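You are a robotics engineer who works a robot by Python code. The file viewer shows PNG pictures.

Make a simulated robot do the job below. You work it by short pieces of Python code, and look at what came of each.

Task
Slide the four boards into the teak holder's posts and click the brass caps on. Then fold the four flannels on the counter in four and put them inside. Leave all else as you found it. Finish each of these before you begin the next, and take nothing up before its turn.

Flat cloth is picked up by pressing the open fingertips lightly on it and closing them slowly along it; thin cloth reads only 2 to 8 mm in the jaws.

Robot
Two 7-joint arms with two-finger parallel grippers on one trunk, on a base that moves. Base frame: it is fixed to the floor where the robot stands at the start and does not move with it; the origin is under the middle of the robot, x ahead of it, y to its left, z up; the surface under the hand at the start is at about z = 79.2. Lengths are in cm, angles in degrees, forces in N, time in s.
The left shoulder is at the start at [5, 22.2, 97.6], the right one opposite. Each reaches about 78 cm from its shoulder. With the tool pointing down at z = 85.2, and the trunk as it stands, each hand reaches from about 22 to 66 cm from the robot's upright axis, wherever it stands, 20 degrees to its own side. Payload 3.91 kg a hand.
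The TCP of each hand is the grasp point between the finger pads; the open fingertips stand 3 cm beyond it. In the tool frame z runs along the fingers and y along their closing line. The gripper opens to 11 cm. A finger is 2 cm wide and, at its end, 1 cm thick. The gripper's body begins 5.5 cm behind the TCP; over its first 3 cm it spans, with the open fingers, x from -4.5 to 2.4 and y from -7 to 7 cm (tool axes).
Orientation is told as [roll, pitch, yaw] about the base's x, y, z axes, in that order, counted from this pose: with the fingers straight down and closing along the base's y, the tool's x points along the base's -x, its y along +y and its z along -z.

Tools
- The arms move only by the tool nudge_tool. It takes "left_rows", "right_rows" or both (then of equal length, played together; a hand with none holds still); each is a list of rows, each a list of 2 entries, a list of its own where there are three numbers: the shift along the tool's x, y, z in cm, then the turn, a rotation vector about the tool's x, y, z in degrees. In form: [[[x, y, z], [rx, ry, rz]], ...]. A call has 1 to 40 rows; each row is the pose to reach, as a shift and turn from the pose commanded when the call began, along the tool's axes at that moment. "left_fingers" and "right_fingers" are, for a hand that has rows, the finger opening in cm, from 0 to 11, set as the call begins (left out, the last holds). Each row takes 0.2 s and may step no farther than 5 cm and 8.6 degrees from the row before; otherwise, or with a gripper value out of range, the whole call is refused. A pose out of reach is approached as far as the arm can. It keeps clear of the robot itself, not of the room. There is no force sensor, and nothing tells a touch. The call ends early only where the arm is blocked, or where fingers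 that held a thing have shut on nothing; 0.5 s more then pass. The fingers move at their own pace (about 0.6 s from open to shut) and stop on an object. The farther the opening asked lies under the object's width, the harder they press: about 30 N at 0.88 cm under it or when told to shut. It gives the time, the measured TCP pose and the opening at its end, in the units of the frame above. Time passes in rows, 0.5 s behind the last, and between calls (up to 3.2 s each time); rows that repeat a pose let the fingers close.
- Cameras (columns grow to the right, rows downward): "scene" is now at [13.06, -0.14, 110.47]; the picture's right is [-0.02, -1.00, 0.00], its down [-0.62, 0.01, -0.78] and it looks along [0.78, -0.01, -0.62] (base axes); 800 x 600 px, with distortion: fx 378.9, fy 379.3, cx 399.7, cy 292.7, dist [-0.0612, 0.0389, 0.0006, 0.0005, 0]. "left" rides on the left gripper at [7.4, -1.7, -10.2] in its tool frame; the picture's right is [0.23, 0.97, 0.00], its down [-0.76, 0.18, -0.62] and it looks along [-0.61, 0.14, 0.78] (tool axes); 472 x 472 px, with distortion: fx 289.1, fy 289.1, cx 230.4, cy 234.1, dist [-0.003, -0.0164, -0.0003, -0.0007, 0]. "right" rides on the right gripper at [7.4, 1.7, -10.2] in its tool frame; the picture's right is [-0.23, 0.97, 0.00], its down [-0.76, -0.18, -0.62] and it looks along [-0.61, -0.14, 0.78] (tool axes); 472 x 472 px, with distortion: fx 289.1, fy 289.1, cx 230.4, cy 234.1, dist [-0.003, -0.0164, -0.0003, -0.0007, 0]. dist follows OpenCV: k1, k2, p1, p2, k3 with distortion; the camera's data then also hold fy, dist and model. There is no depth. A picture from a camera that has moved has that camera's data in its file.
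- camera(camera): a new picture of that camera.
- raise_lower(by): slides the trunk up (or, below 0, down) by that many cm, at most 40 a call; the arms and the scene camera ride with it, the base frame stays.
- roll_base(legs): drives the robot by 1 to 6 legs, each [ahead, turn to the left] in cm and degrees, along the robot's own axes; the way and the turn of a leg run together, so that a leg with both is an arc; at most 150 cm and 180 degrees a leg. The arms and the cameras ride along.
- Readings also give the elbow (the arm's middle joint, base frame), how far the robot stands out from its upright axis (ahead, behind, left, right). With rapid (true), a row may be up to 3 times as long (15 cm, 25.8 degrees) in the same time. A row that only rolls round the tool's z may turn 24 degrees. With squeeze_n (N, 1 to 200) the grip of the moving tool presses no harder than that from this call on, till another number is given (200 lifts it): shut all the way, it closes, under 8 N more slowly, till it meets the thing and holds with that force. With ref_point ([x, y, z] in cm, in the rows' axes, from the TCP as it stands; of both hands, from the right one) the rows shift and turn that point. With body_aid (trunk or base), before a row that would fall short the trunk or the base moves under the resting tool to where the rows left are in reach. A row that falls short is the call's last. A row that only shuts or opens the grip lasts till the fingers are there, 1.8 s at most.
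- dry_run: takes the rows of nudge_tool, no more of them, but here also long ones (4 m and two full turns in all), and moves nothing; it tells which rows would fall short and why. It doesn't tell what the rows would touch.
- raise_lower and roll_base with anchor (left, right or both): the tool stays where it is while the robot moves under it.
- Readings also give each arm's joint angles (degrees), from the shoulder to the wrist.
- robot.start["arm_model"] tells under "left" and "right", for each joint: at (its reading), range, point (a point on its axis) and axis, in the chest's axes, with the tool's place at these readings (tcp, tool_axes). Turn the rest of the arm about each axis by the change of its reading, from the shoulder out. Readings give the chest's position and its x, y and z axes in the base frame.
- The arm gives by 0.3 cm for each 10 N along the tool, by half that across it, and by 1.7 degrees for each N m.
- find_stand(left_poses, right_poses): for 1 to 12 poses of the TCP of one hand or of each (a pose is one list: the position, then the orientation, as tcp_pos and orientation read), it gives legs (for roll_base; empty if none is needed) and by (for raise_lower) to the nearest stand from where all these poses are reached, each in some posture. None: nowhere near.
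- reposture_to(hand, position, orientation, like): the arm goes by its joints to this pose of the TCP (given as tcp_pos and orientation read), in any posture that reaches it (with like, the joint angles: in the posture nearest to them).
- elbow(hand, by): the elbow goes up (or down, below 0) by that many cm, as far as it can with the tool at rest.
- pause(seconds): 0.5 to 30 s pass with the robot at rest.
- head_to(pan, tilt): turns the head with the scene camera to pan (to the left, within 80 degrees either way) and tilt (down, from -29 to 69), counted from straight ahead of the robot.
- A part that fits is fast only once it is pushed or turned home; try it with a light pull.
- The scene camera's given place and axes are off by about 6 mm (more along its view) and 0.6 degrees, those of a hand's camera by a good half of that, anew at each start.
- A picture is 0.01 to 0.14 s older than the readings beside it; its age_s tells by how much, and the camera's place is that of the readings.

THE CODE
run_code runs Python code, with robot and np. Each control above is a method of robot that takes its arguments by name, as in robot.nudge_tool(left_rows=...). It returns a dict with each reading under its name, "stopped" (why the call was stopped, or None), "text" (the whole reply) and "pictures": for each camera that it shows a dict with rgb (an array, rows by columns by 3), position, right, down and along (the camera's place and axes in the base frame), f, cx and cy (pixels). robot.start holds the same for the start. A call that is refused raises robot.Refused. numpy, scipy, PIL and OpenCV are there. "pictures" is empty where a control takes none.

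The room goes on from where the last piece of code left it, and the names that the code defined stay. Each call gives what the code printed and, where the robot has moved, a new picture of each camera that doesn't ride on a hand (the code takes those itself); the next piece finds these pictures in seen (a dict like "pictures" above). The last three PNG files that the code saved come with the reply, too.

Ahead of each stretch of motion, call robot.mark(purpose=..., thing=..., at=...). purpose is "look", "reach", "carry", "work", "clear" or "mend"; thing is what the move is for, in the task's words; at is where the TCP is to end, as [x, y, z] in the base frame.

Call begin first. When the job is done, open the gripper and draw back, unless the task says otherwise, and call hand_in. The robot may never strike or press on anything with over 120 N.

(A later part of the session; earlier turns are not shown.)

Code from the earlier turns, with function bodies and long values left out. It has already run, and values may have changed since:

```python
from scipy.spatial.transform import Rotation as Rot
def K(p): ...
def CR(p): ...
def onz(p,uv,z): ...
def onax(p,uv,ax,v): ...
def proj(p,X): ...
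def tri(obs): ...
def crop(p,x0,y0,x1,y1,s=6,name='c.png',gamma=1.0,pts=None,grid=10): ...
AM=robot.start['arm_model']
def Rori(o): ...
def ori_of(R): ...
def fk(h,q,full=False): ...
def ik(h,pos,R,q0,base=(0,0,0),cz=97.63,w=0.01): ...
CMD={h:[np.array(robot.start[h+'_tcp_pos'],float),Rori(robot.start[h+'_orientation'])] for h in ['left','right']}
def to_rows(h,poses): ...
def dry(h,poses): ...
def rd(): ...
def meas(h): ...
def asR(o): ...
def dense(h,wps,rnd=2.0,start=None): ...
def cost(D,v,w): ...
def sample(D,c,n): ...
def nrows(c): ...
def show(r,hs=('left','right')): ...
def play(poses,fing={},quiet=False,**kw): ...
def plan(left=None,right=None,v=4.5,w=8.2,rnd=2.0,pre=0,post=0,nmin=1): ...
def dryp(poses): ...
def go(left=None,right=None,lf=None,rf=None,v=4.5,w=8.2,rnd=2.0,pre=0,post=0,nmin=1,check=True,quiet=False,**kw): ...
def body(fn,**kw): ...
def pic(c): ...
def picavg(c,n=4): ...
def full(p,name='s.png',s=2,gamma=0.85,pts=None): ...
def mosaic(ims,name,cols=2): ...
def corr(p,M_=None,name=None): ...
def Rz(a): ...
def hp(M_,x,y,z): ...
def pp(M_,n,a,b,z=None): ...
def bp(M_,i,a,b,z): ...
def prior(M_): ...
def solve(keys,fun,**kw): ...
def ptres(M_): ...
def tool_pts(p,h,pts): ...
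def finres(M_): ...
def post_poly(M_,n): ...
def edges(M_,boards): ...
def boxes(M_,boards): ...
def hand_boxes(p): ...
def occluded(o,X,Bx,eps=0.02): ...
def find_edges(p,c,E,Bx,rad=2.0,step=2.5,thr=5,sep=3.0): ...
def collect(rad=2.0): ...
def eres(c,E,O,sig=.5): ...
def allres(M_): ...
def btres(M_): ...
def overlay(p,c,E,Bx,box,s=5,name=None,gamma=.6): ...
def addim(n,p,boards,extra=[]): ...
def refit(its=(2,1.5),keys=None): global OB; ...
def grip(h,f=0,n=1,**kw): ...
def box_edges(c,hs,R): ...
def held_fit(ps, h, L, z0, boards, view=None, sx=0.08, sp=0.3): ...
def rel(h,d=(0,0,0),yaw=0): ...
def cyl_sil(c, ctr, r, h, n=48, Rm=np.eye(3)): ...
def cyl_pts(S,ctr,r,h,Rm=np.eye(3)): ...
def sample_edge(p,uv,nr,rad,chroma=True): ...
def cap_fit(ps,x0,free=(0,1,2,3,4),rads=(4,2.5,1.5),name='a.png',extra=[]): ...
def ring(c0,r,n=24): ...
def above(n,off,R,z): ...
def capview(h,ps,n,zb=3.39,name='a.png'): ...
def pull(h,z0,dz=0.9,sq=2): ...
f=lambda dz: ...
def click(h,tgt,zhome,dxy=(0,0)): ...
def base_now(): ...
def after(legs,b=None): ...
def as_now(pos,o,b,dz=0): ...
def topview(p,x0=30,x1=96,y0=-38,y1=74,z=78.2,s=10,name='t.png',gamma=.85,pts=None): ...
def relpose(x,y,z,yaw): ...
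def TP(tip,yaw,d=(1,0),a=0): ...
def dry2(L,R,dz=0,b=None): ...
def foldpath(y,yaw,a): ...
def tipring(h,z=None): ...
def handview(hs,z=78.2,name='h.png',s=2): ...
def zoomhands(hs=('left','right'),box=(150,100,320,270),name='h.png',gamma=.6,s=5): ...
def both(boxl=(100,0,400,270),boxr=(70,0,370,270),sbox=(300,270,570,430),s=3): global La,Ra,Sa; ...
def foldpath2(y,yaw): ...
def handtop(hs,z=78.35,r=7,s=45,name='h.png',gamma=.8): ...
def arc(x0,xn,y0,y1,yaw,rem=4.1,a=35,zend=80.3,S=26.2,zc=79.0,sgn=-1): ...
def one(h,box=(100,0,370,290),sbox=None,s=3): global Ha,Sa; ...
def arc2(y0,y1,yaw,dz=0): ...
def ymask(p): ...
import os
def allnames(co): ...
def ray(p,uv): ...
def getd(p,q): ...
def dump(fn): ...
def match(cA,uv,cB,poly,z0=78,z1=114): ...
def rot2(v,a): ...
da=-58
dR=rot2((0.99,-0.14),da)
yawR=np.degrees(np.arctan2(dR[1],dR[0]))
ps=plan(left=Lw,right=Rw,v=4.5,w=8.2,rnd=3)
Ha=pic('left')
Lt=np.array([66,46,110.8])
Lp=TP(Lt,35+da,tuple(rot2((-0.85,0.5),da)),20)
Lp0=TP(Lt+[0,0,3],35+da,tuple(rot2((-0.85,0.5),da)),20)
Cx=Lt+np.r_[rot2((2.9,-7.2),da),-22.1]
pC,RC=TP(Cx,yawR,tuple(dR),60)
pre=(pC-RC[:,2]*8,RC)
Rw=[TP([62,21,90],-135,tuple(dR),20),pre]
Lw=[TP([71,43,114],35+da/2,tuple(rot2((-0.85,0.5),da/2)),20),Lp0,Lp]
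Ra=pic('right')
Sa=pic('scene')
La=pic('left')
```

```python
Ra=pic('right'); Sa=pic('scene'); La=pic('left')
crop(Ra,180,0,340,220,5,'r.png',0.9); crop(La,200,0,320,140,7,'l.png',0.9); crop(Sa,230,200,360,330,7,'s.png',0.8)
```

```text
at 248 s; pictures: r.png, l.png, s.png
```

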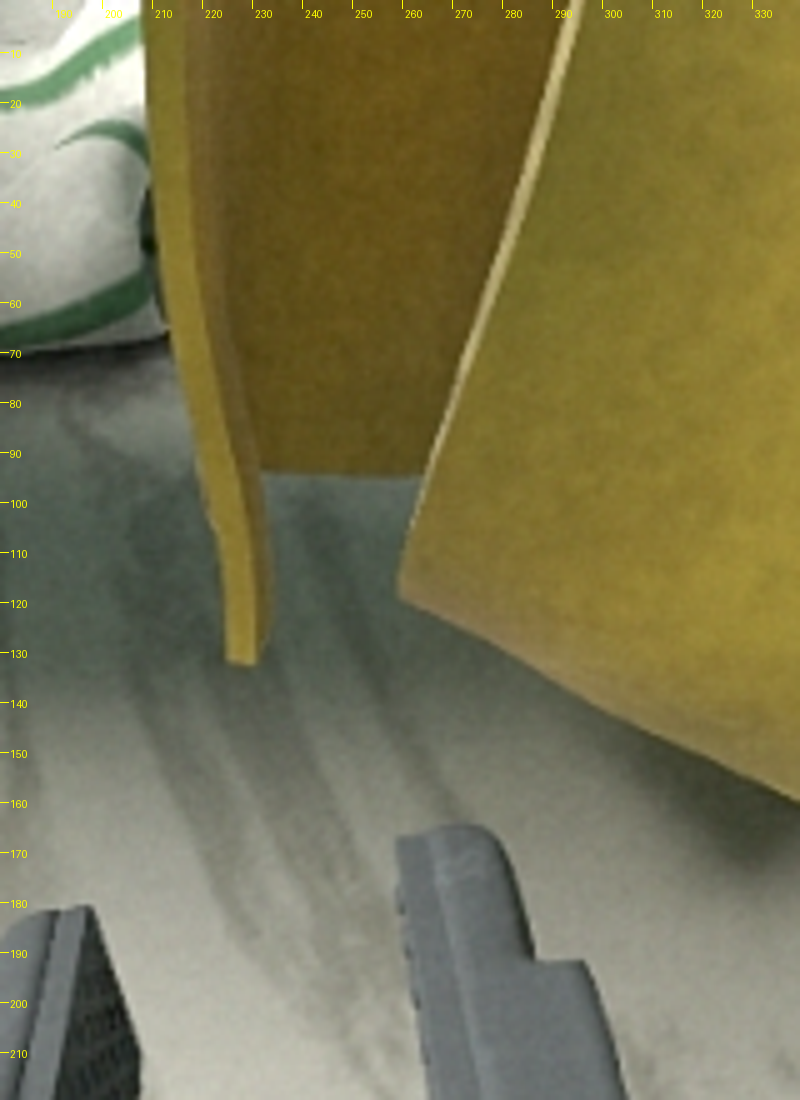

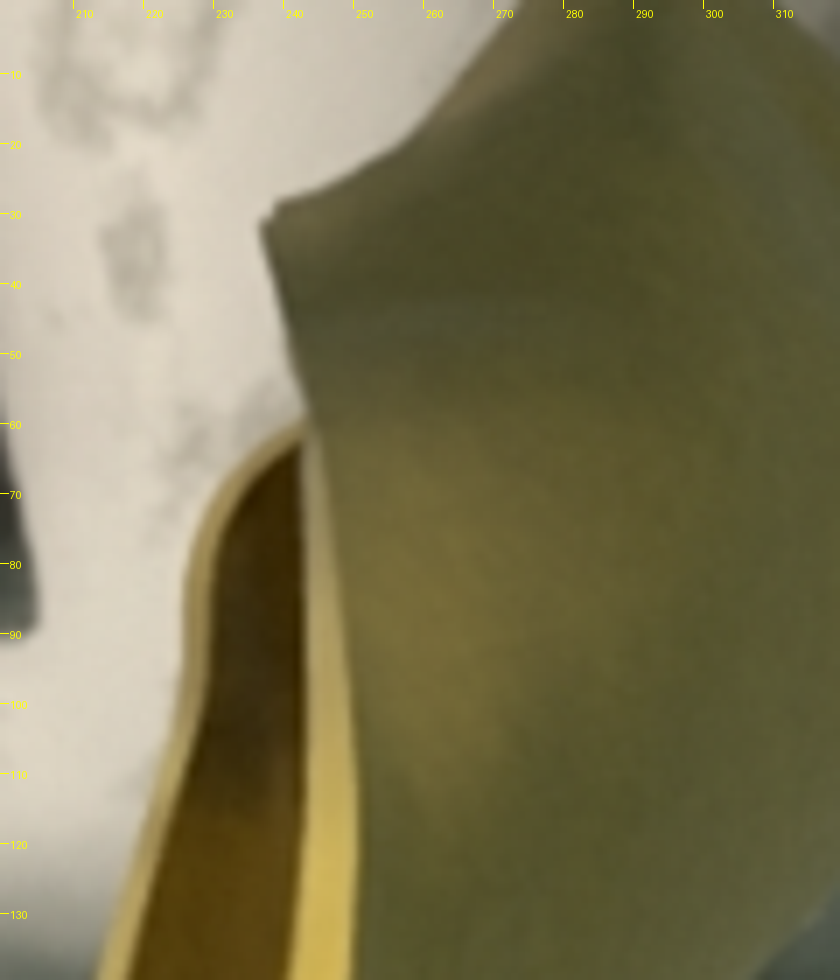

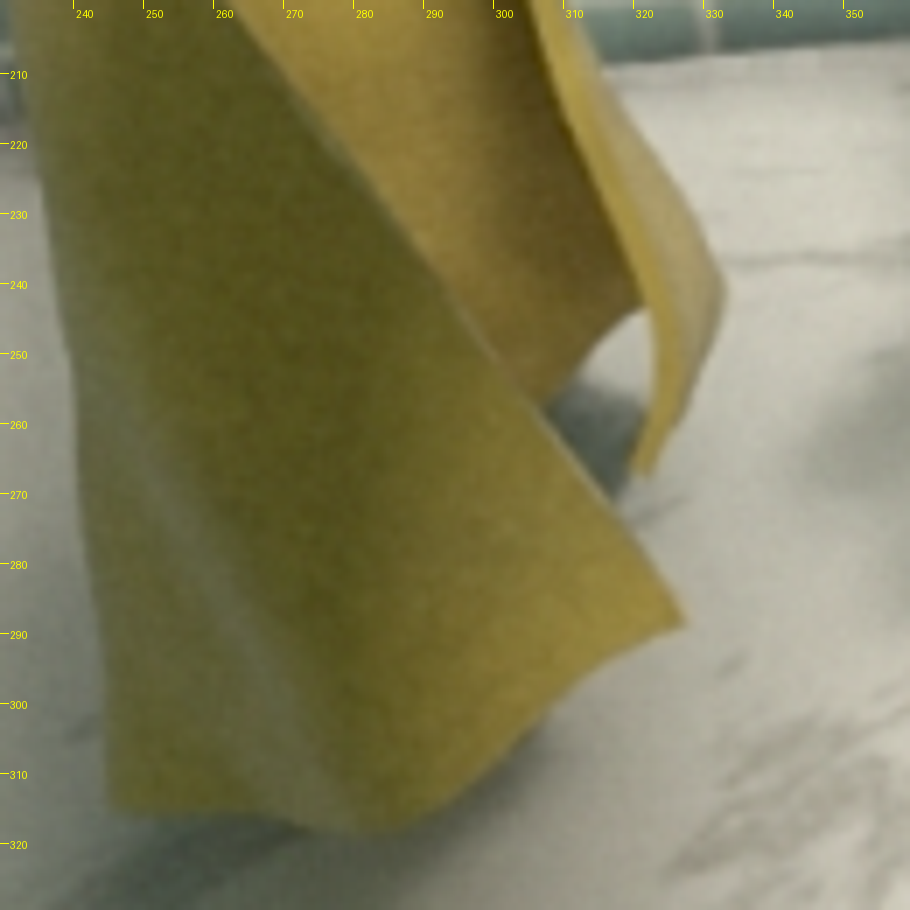

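```python
cs,cl,cr=corr(Sa),corr(La),corr(Ra)
Cc,res_=tri([(cs,(327.5,289)),(cl,(238,29.5)),(cr,(228,132))]); print(Cc,res_)
Ee,res_=tri([(cs,(321,267.5)),(cr,(259.5,118))]); print(Ee,res_)
up=[(327.5,289),(317,273),(300,250),(280,224),(263,200)]
lo=[(327.5,289),(318,293),(310,299),(298,310),(287,318)]
for uv in [(225,110),(219,80),(214,50),(212,10)]: print('up',match(cr,uv,cs,up))
for uv in [(247,26),(257,20),(267,8)]: print('lo',match(cl,uv,cs,lo))
p_,R_=meas('right')[:2]
print('tool',R_.T@(Cc-p_),R_.T@(Ee-p_)); print(np.round(R_,2))
```

```text
[60.91 39.67 89.17] [array([ 0.3, -0.3]), array([1.1, 0.9]), array([-1.8,  0.5])]
[63.45 40.27 90.37] [array([0.2, 0.1]), array([ 0.2, -0.4])]
up [(np.float64(0.2), array([61. , 40.2, 90.8]))]
up [(np.float64(0.1), array([60.9, 40.8, 92.8]))]
up [(np.float64(0.3), array([60.8, 41.3, 94.4]))]
up [(np.float64(0.3), array([61. , 42. , 96.2]))]
lo [(np.float64(0.1), array([60.7, 40.5, 89. ]))]
lo [(np.float64(0.2), array([60.3, 41.5, 88.7]))]
lo [(np.float64(0.2), array([59.5, 42.6, 88.4]))]
tool [ 0.26 -0.3  10.93] [1.07 2.26 9.9 ]
[[-0.2   0.91 -0.36]
 [ 0.45  0.41  0.79]
 [ 0.87 -0.   -0.5 ]]
at 248 s; pictures: none, as the robot has not moved
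```

```python
tipC=p_+R_@np.array([1.85,-0.15,12.35]); tipC[2]-=0.17
pG,RG=TP(tipC,yawR,tuple(dR),70)
print(tipC,pG)
robot.mark(purpose='reach',thing='second corner of the yellow flannel',at=list(np.round(pG,1)))
r=go(right=[(pG-RG[:,2]*4,RG),(pG,RG)],rf=2.0,v=2.2,rnd=1.5)
Ra=pic('right'); Sa=pic('scene'); La=pic('left')
crop(Ra,160,40,340,260,5,'r.png',0.9); crop(La,180,0,320,140,6,'l.png',0.9); crop(Sa,250,200,380,330,7,'s.png',0.8)
```

```text
[60.22 41.58 89.67] [61.36 39.   90.69]
right pos [61.2  39.06 90.99] ori [0.0, 70.1, -65.8] gap 1.99 err [-0.16  0.06  0.3 ] [0.09 0.04 0.25] q [63.9, 24.4, -74.1, 73.6, -44.3, 68.3, -84.6] elb [47.4, 3.2, 99.6]
t 249.9 stopped None chest [17.08, 35.99, 111.32]
at 250 s; pictures: scene, r.png, l.png, s.png
```

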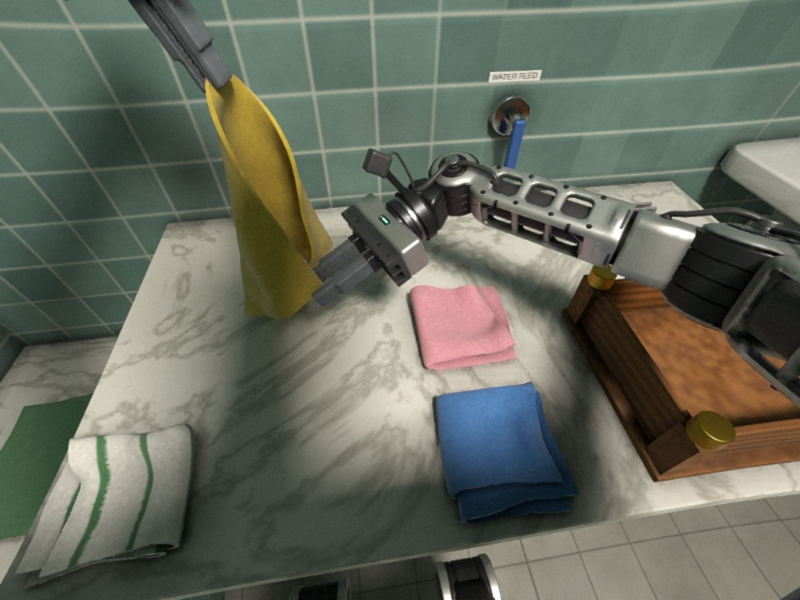

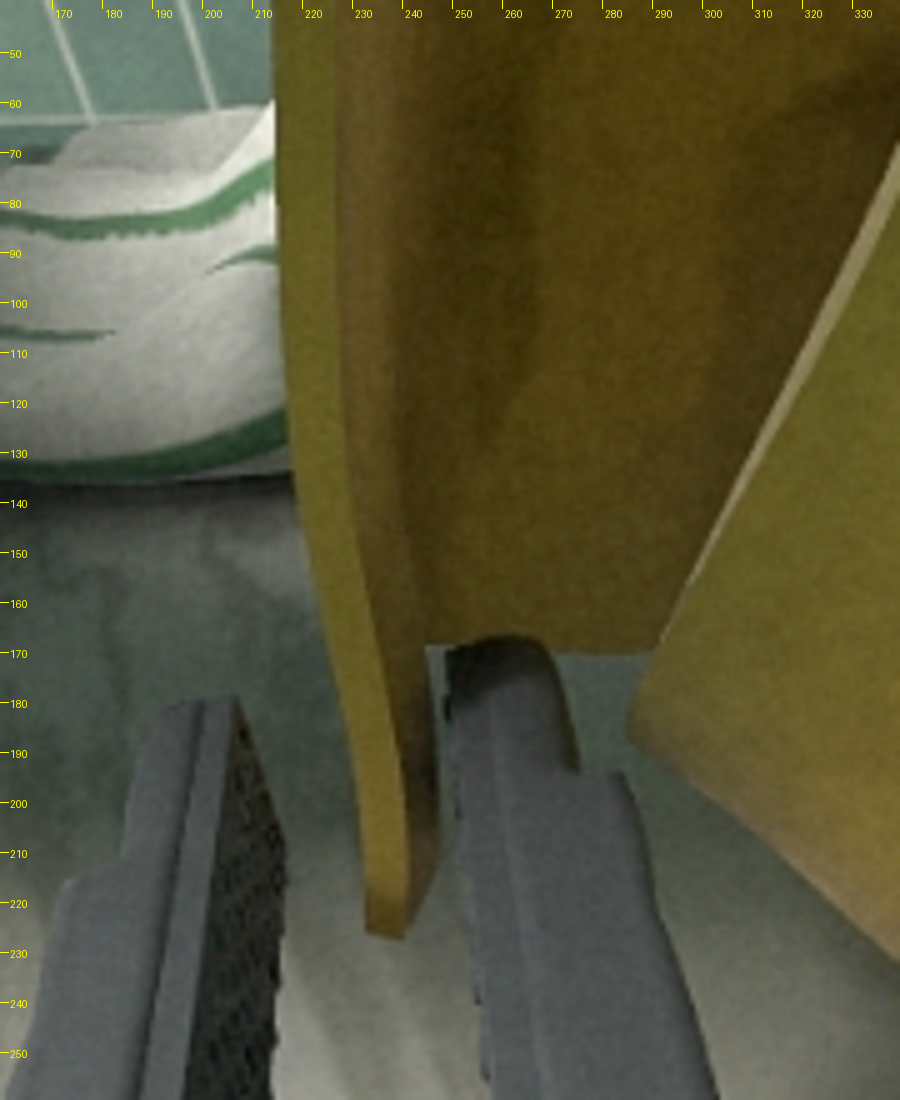

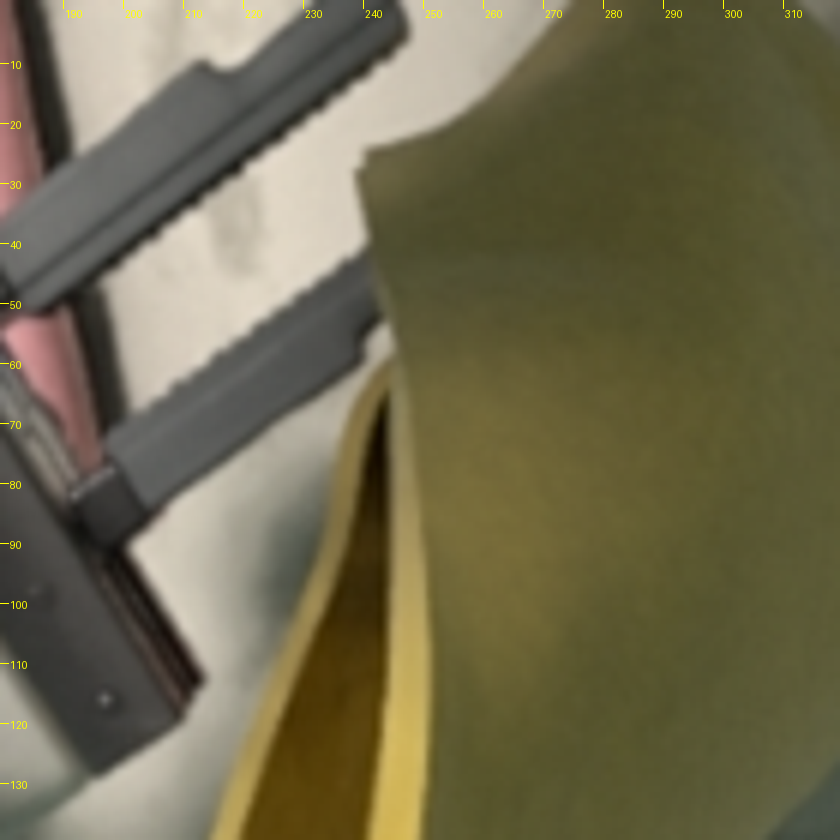

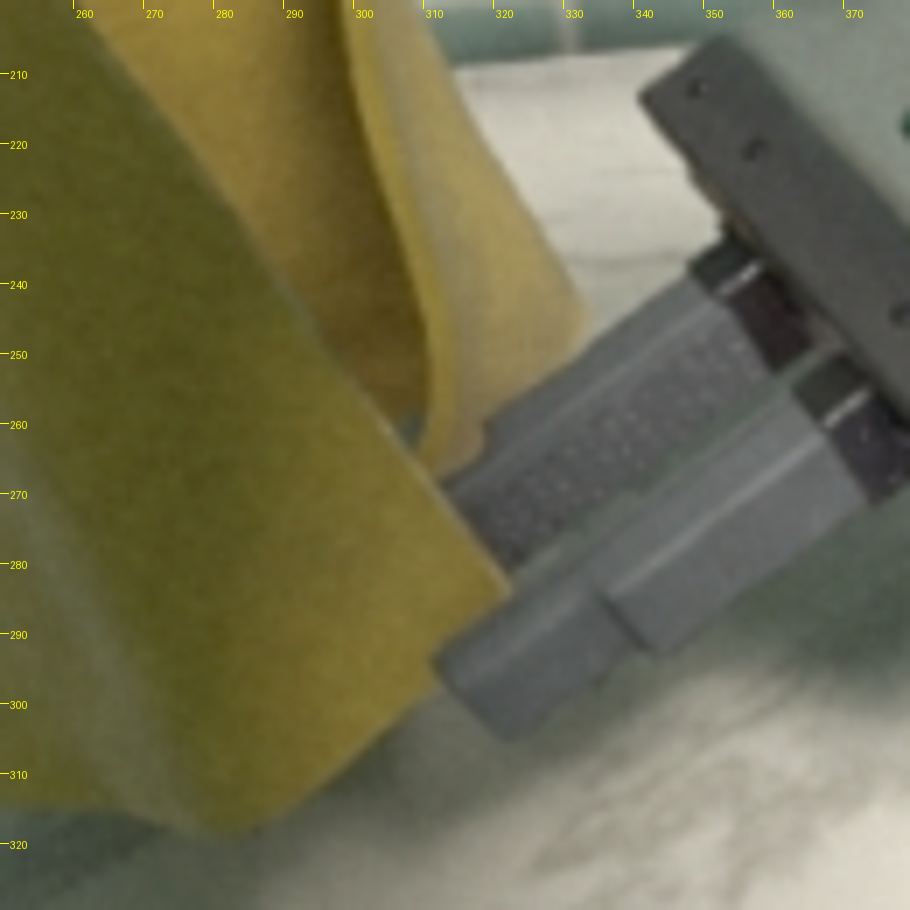

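```python
cs,cl,cr=corr(Sa),corr(La),corr(Ra)
Cc,res_=tri([(cl,(240,26)),(cr,(236.5,226.5))]); p_,R_=meas('right')[:2]
t_=R_.T@(Cc-p_); print(Cc,res_,t_)
if abs(t_[1])<0.8 and 0.3<t_[2]<1.8 and t_[0]<-0.3:
    r=grip('right',0,squeeze_n=20)
Ra=pic('right'); Sa=pic('scene')
crop(Ra,160,40,340,260,5,'r.png',0.9); crop(Sa,250,200,380,330,7,'s.png',0.8)
```

```text
[60.63 39.88 89.17] [array([0.6, 1. ]), array([-1.9,  0.3])] [-1.38 -0.18  1.54]
right pos [61.2  39.03 90.97] ori [-0.1, 70.1, -65.9] gap 0.31 err [-0.16  0.03  0.28] [0.08 0.07 0.24] q [63.9, 24.4, -74.1, 73.6, -44.3, 68.3, -84.7] elb [47.4, 3.2, 99.5]
t 250.7 stopped None chest [17.08, 35.98, 111.32]
at 251 s; pictures: scene, r.png, s.png
```

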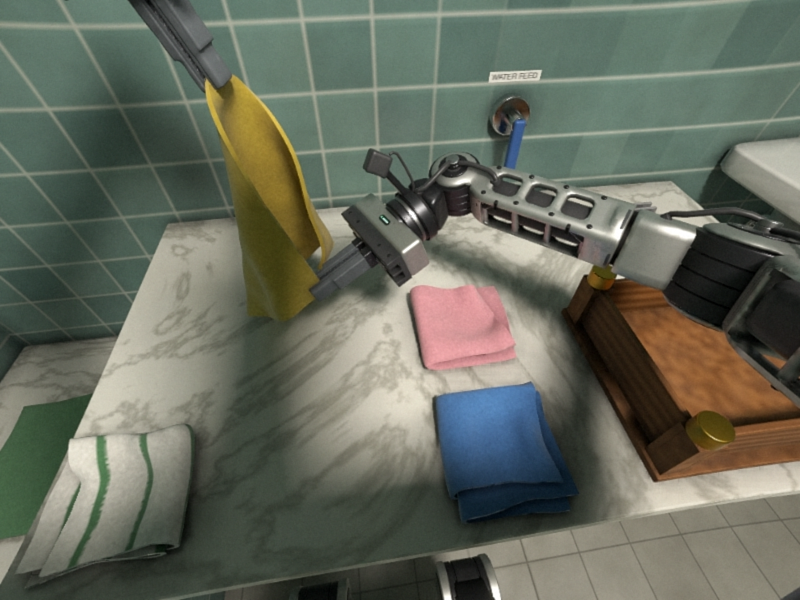

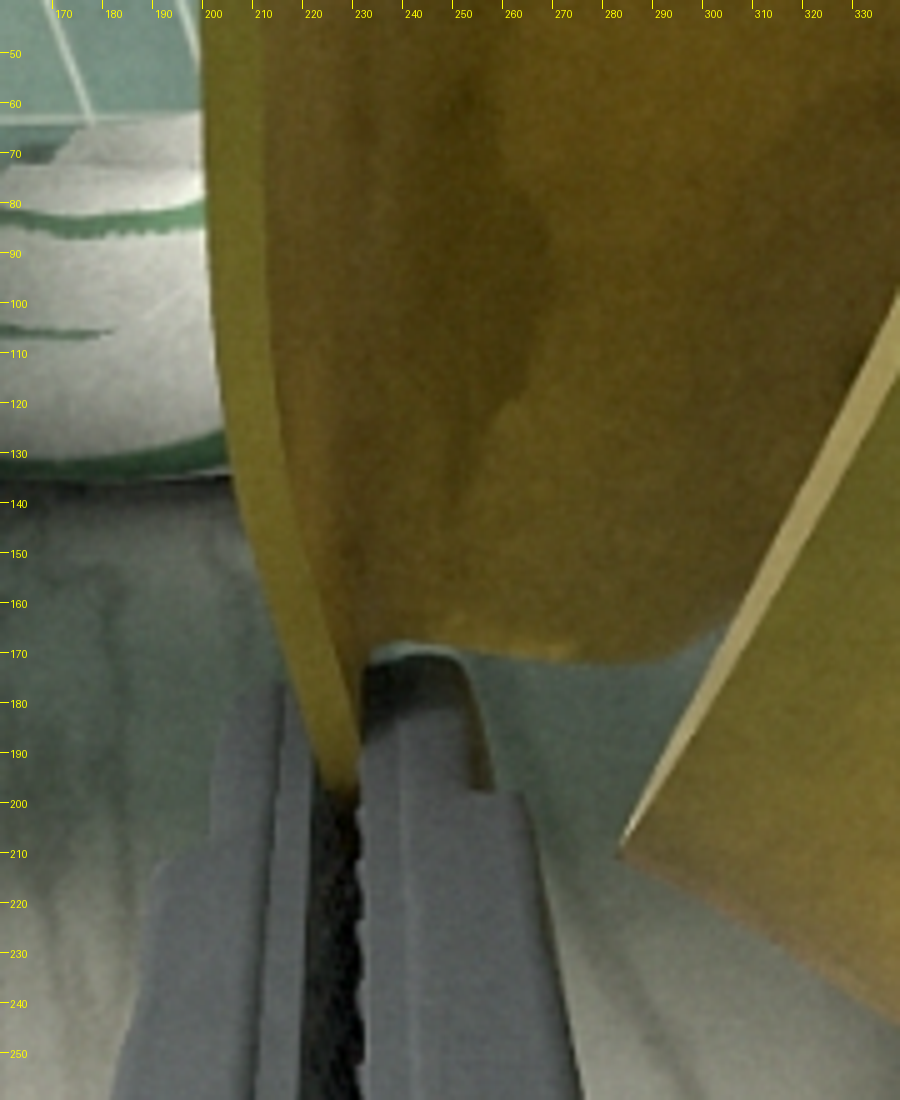

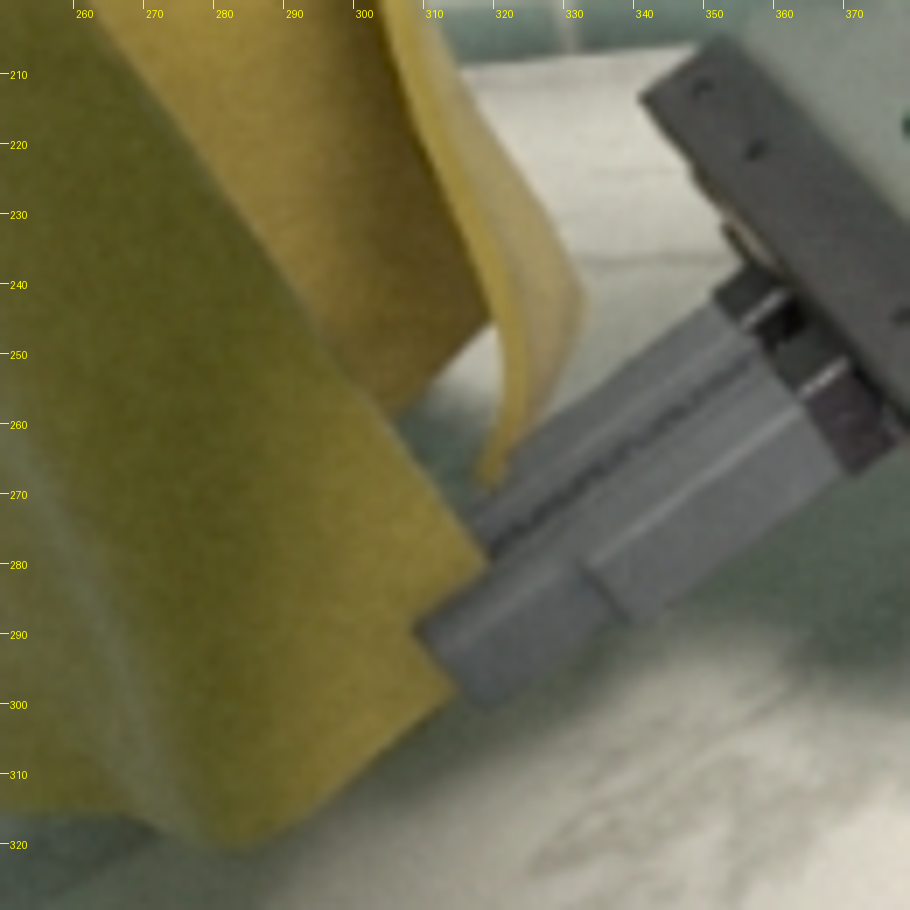

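```python
from scipy.spatial.transform import Slerp
def tipof(h):
    p,R=CMD[h]; return np.array(p)+R[:,2]*3
def sl(Ra_,Rb_,s): return Slerp([0,1],Rot.from_matrix([Ra_,Rb_]))([s]).as_matrix()[0]
def steps(ps):
    for h in ps:
        seq=[tuple(CMD[h])]+list(ps[h])
        print(h,'max step',round(max(np.linalg.norm(np.array(a[0])-b[0]) for a,b in zip(seq,seq[1:])),2),round(max(np.degrees(Rot.from_matrix(a[1].T@b[1]).magnitude()) for a,b in zip(seq,seq[1:])),2))
l0,r0=tipof('left'),tipof('right'); print(l0,r0,np.linalg.norm(l0-r0))
RL0,RR0=CMD['left'][1].copy(),CMD['right'][1].copy()
l1,r1=np.array([63,58.8,106.5]),np.array([63,36.5,106.5])
RL1=TP(l1,88,(0,1),28)[1]; RR1=TP(r1,-90,(0,-1),3)[1]
v0,v1=l0-r0,l1-r1
rv=np.cross(v0,v1); rv=rv/np.linalg.norm(rv)*np.arccos(v0@v1/np.linalg.norm(v0)/np.linalg.norm(v1))
n=16; ps={'left':[],'right':[]}
tt=np.arange(1,n+1)/n; wgt=np.minimum(1,np.minimum(np.arange(1,n+1),np.arange(n,0,-1))/2.5); ss=np.cumsum(wgt)/wgt.sum()
for s_ in ss:
    v=Rot.from_rotvec(rv*s_).apply(v0); v=v/np.linalg.norm(v)*(np.linalg.norm(v0)*(1-s_)+22.3*s_-0.8*np.sin(np.pi*s_))
    l=l0+(l1-l0)*np.array([s_,s_,s_**3]); rr=l-v
    RL,RR=sl(RL0,RL1,s_),sl(RR0,RR1,s_)
    ps['left'].append((l-RL[:,2]*3,RL)); ps['right'].append((rr-RR[:,2]*3,RR))
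steps(ps); print(dryp(ps)); print(np.round([p[0] for p in ps['right']][::3],1))
```

```text
[ 66.   46.  110.8] [60.22 41.58 89.67] 22.349550193109568
left max step 1.18 7.73
right max step 1.49 4.91
every row is in reach
[[ 61.3  38.6  91. ]
 [ 61.2  36.   94. ]
 [ 61.3  34.3  98.1]
 [ 61.7  33.9 102.4]
 [ 62.4  34.7 106.7]
 [ 63.   36.3 109.5]]
at 251 s; pictures: scene
```

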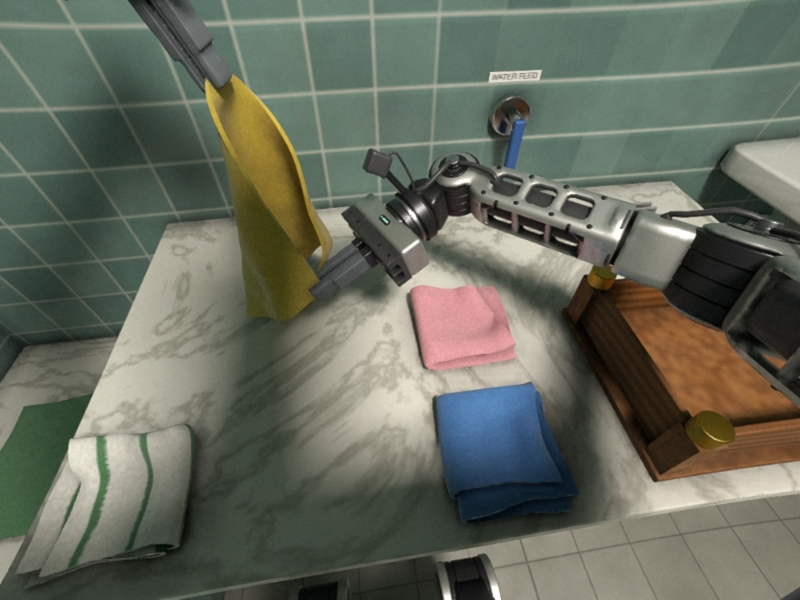

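```python
robot.mark(purpose='work',thing='yellow flannel',at=[63,36.3,109.5])
r=play(ps,{})
Ra=pic('right'); Sa=pic('scene'); La=pic('left')
mosaic([full(La,'l.png',1.5) if False else crop(La,0,0,472,300,2,'l.png',0.9),crop(Ra,0,0,472,300,2,'r.png',0.9)],'h.png',1)
crop(Sa,50,0,450,400,2,'s.png',0.8)
```

```text
left pos [ 63.    60.29 109.32] ori [-0.9, 28.1, 88.0] gap 0.27 err [0.   0.08 0.17] [-0.11  0.15  0.19] q [105.7, 57.3, -84.1, 88.0, -58.3, 93.0, -54.5] elb [39.1, 82.19, 116.3]
right pos [ 62.9   36.32 109.75] ori [-0.3, 3.3, -89.7] gap 0.32 err [-0.1  -0.02  0.25] [0.3  0.3  0.32] q [115.5, 10.1, -93.8, 73.3, -64.4, 95.1, -26.1] elb [48.9, 10.5, 124.0]
t 254.9 stopped None chest [17.07, 35.98, 111.3]
at 255 s; pictures: scene, r.png, h.png, s.png
```

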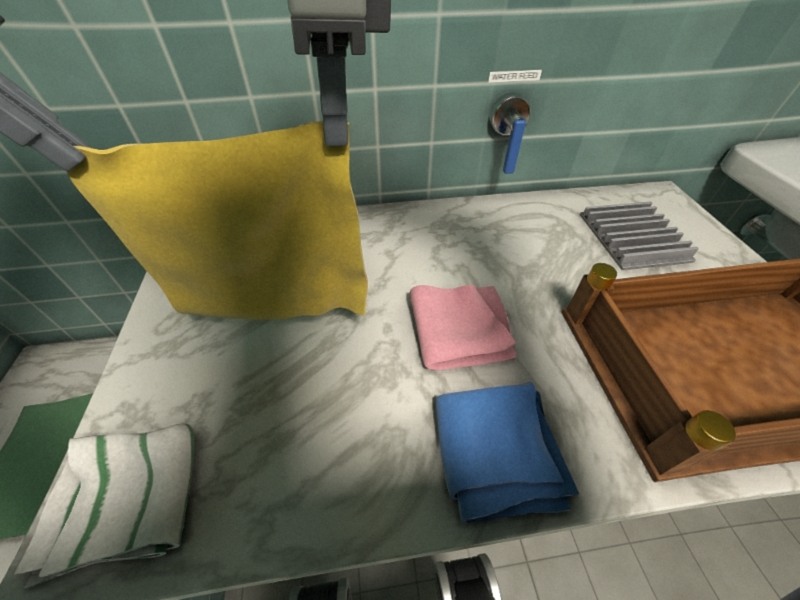

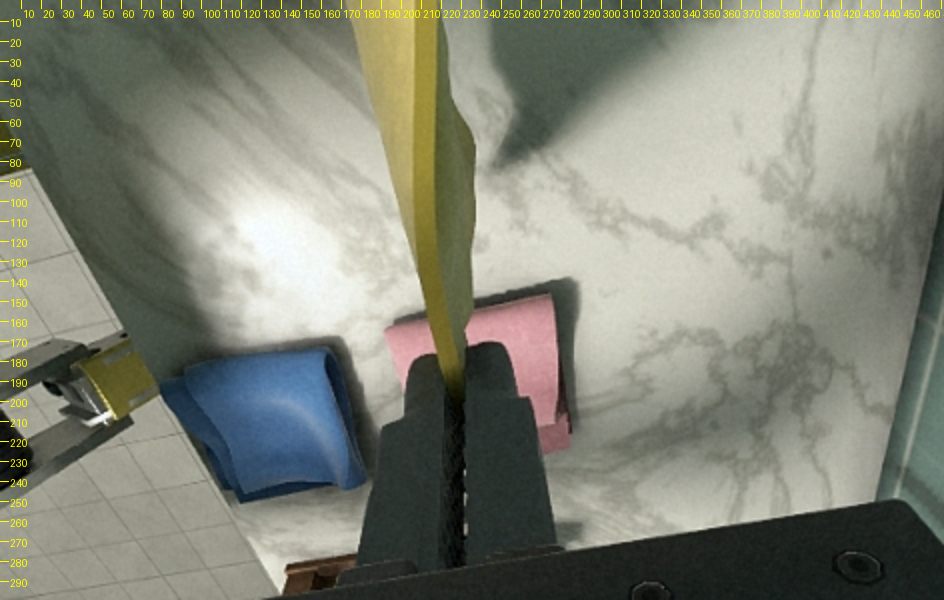

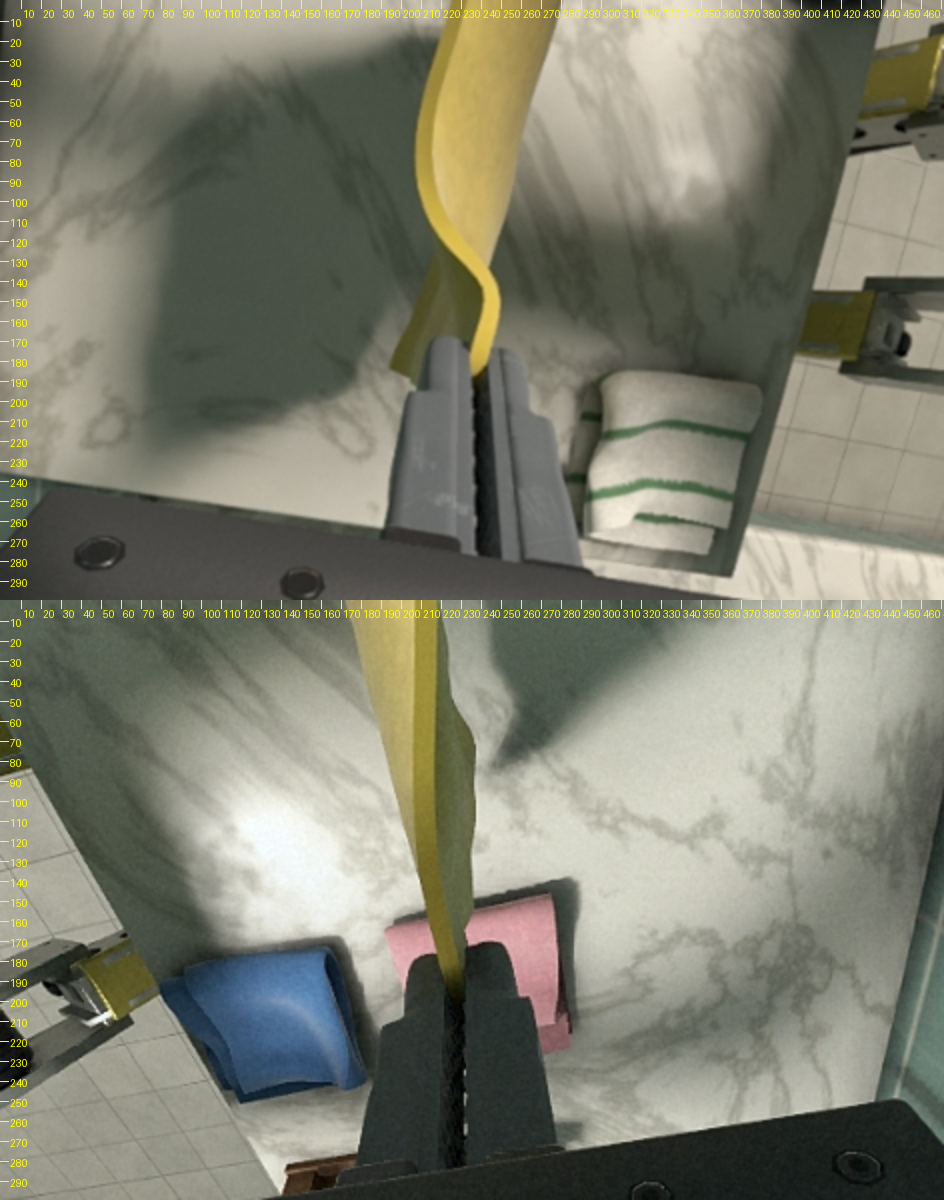

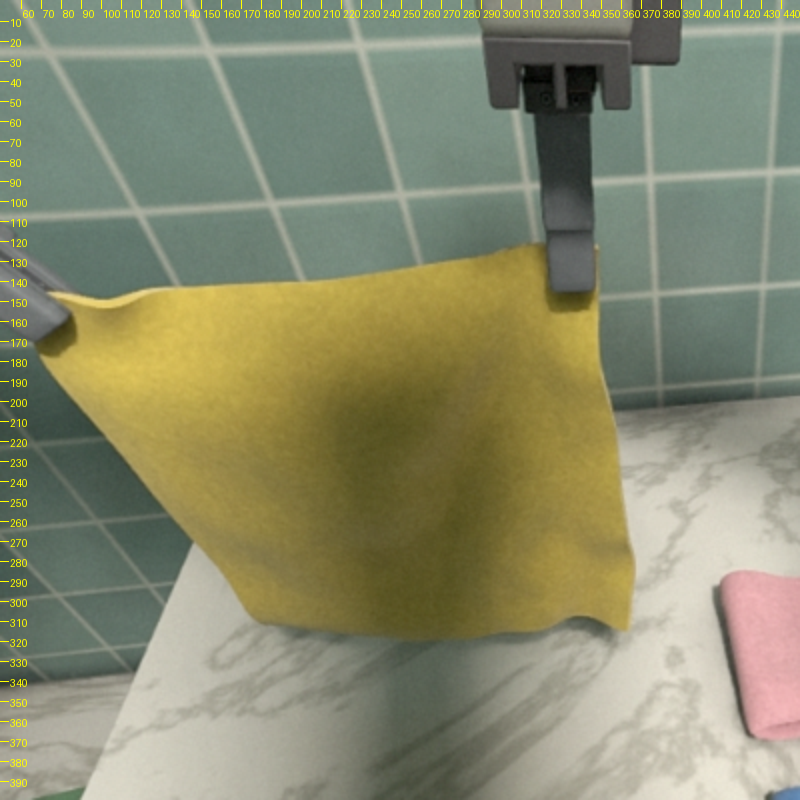

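```python
def pair(path,yl=58.8,yr=36.5,RLs=None,RRs=None,v=2.4,ramp=2.0):
    from scipy.interpolate import splprep,splev
    path=np.array(path,float)
    dd=np.r_[0,np.cumsum(np.linalg.norm(np.diff(path,axis=0),axis=1))]
    from scipy.interpolate import PchipInterpolator
    f_=PchipInterpolator(dd,path)
    n=int(np.ceil(dd[-1]/v+ramp-1))
    w_=np.minimum(1,np.minimum(np.arange(1,n+1),np.arange(n,0,-1))/ramp); ss=np.cumsum(w_)/w_.sum()
    ps={'left':[],'right':[]}
    for s_ in ss:
        x_,z_=f_(s_*dd[-1])
        for h,y_,Re in(('left',yl,RLs),('right',yr,RRs)):
            R=CMD[h][1] if Re is None else sl(CMD[h][1],Re,s_)
            ps[h].append((np.array([x_,y_,z_])-R[:,2]*3,R))
    return ps
ps=pair([(63,106.5),(66.5,106),(68.6,104.8),(68.2,103),(66,100.8),(60,95.2),(54,90)],v=2.2)
steps(ps); print(len(ps['left']),dryp(ps))
robot.mark(purpose='work',thing='yellow flannel',at=[54,36.4,93])
r=play(ps,{})
Ra=pic('right'); Sa=picavg('scene',2); La=pic('left')
mosaic([crop(La,0,0,472,300,2,'l.png',0.9),crop(Ra,0,0,472,300,2,'r.png',0.9)],'h.png',1)
mosaic([topview(La,48,80,28,70,78.35,14,'l.png',0.8),topview(Ra,48,80,28,70,78.35,14,'r.png',0.8)],'t.png',2)
crop(Sa,50,150,450,450,3,'s.png',0.8)
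```

```text
left max step 2.3 0.0
right max step 2.3 0.0
14 every row is in reach
left pos [53.94 60.15 92.9 ] ori [-0.9, 28.1, 88.0] gap 0.27 err [-0.06 -0.06  0.25] [-0.11  0.15  0.19] q [90.0, 76.3, -93.2, 117.7, -69.2, 69.2, -55.1] elb [31.1, 86.6, 111.1]
right pos [53.89 36.31 93.24] ori [-0.3, 3.4, -89.7] gap 0.31 err [-0.11 -0.03  0.24] [0.4  0.3  0.32] q [104.8, 16.4, -103.7, 106.0, -78.2, 73.9, -3.9] elb [50.3, 7.2, 118.2]
t 260.1 stopped None chest [17.08, 35.98, 111.24]
at 260 s; pictures: scene, r.png, t.png, s.png
```

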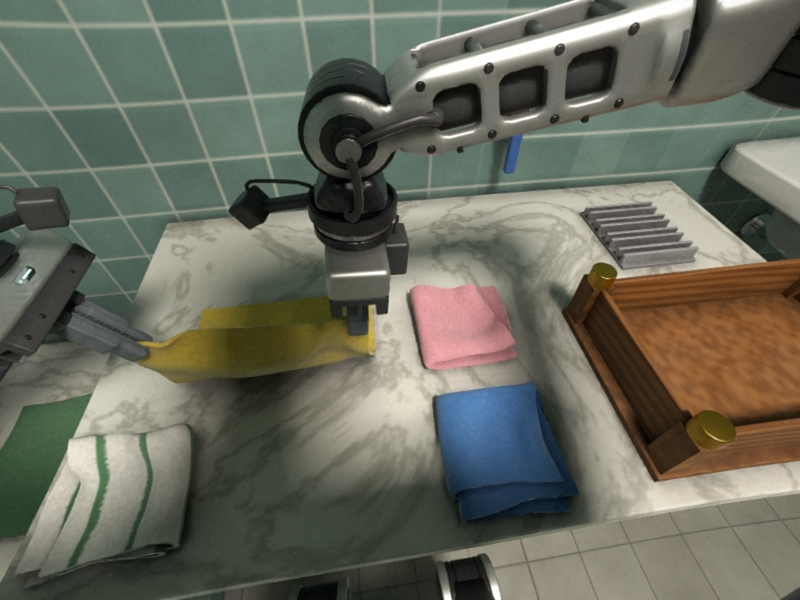

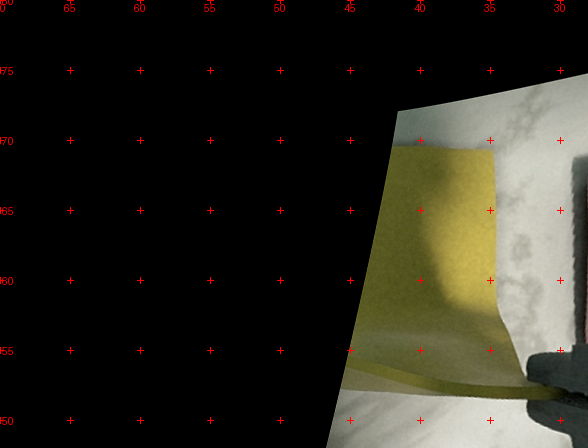

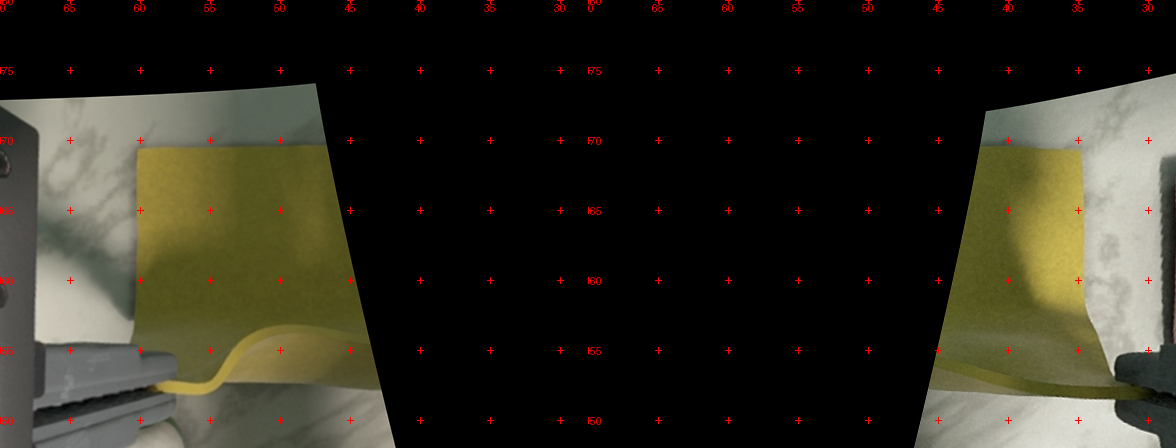

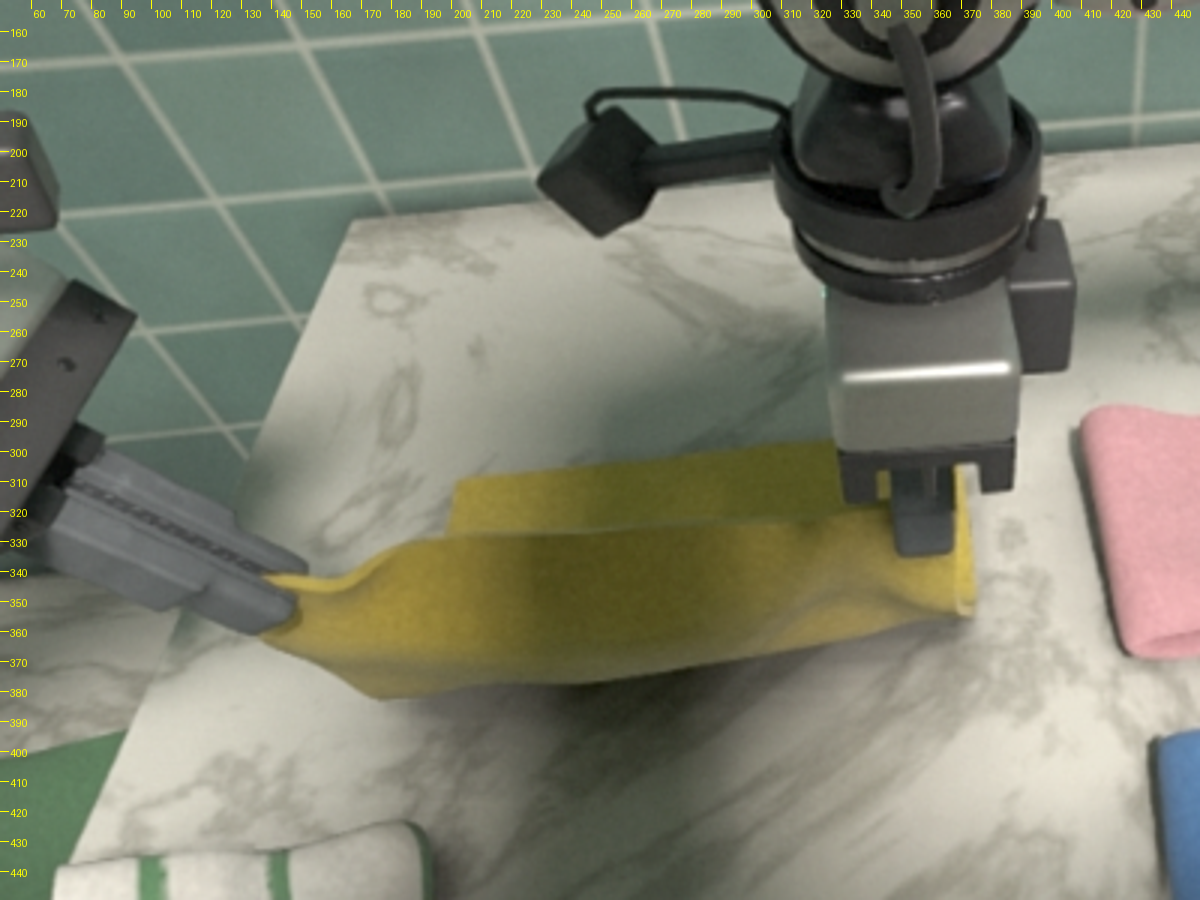

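```python
path=[(54,90),(58,88.3),(62.6,85.7),(66,82),(67.3,79.8)]
for aL,aR,dRr in [(35,30,(1,0)),(32,25,(1,-0.2)),(30,22,(1,-0.3)),(28,18,(1,-0.4)),(28,14,(1,-0.5))]:
    RLe=TP([0,0,0],120,(0.6,0.8),aL)[1]; RRe=TP([0,0,0],-90,dRr,aR)[1]
    ps=pair(path,58.85,36.2,RLe,RRe,v=2.2)
    print(aL,aR,'L',str(dry('left',ps['left']))[:120],'| R',str(dry('right',ps['right']))[:160])
```

```text
35 30 L every row is in reach | R right hand would fall short: row 8, 9 (row 8: the arm is stretched; short by 1.6 cm and 3.0 degrees; no clear posture reaches the last pose from here; it does w
32 25 L every row is in reach | R right hand would fall short: row 9 (row 9: the arm is stretched; short by 0.4 cm and 1.0 degrees; the last pose is in reach with the trunk moved by -5.0 cm; wit
30 22 L every row is in reach | R every row is in reach
28 18 L every row is in reach | R every row is in reach
28 14 L every row is in reach | R every row is in reach
at 260 s; pictures: scene
```

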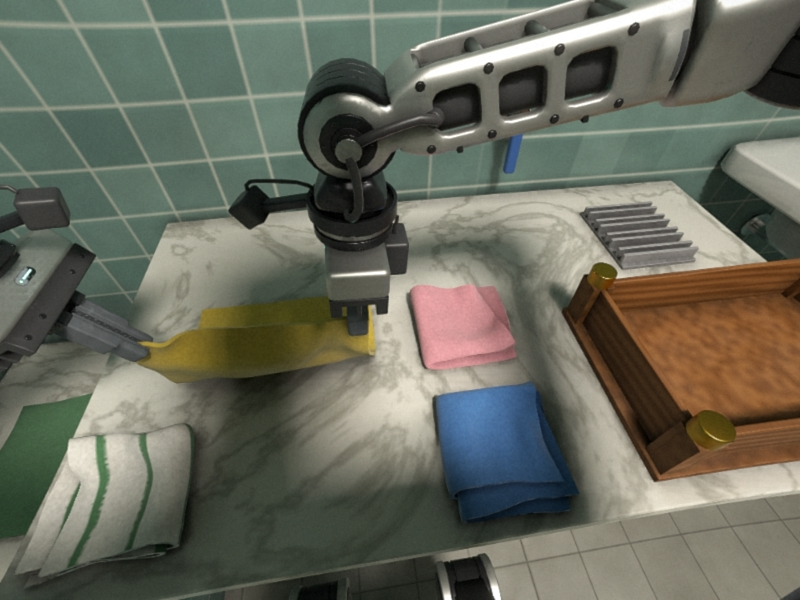

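```python
RLe=TP([0,0,0],120,(0.6,0.8),33)[1]; RRe=TP([0,0,0],-90,(1,-0.3),22)[1]
ps=pair(path,58.85,36.2,RLe,RRe,v=2.2); steps(ps); print(dryp(ps))
robot.mark(purpose='work',thing='yellow flannel',at=list(np.round(ps['right'][-1][0],1)))
r=play(ps,{})
Ra=pic('right'); Sa=picavg('scene',2); La=pic('left')
mosaic([crop(La,100,40,380,280,3,'l.png',0.9),crop(Ra,100,40,380,280,3,'r.png',0.9)],'h.png',2)
mosaic([topview(La,54,76,48,70,78.35,26,'l.png',0.8),topview(Ra,54,76,26,48,78.35,26,'r.png',0.8)],'t.png',2)
crop(Sa,130,220,420,420,4,'s.png',0.8)
for f_ in('l.png','r.png'): os.remove(f_)
```

```text
left max step 2.3 5.16
right max step 2.31 2.67
every row is in reach
left pos [68.23 60.12 82.5 ] ori [31.1, 12.9, 123.6] gap 0.27 err [-0.05 -0.04  0.18] [-0.59 -0.09  0.12] q [79.9, 34.9, -99.0, 49.4, -55.9, 87.5, -50.6] elb [47.2, 73.6, 106.4]
right pos [68.23 35.91 82.78] ori [-21.3, 6.3, -91.0] gap 0.31 err [-0.15  0.03  0.2 ] [0.12 0.14 0.17] q [81.7, -6.7, -102.7, 28.5, -66.4, 91.2, -56.5] elb [51.0, 19.19, 106.5]
t 262.7 stopped None chest [17.06, 35.96, 111.2]
at 263 s; pictures: scene, h.png, t.png, s.png
```

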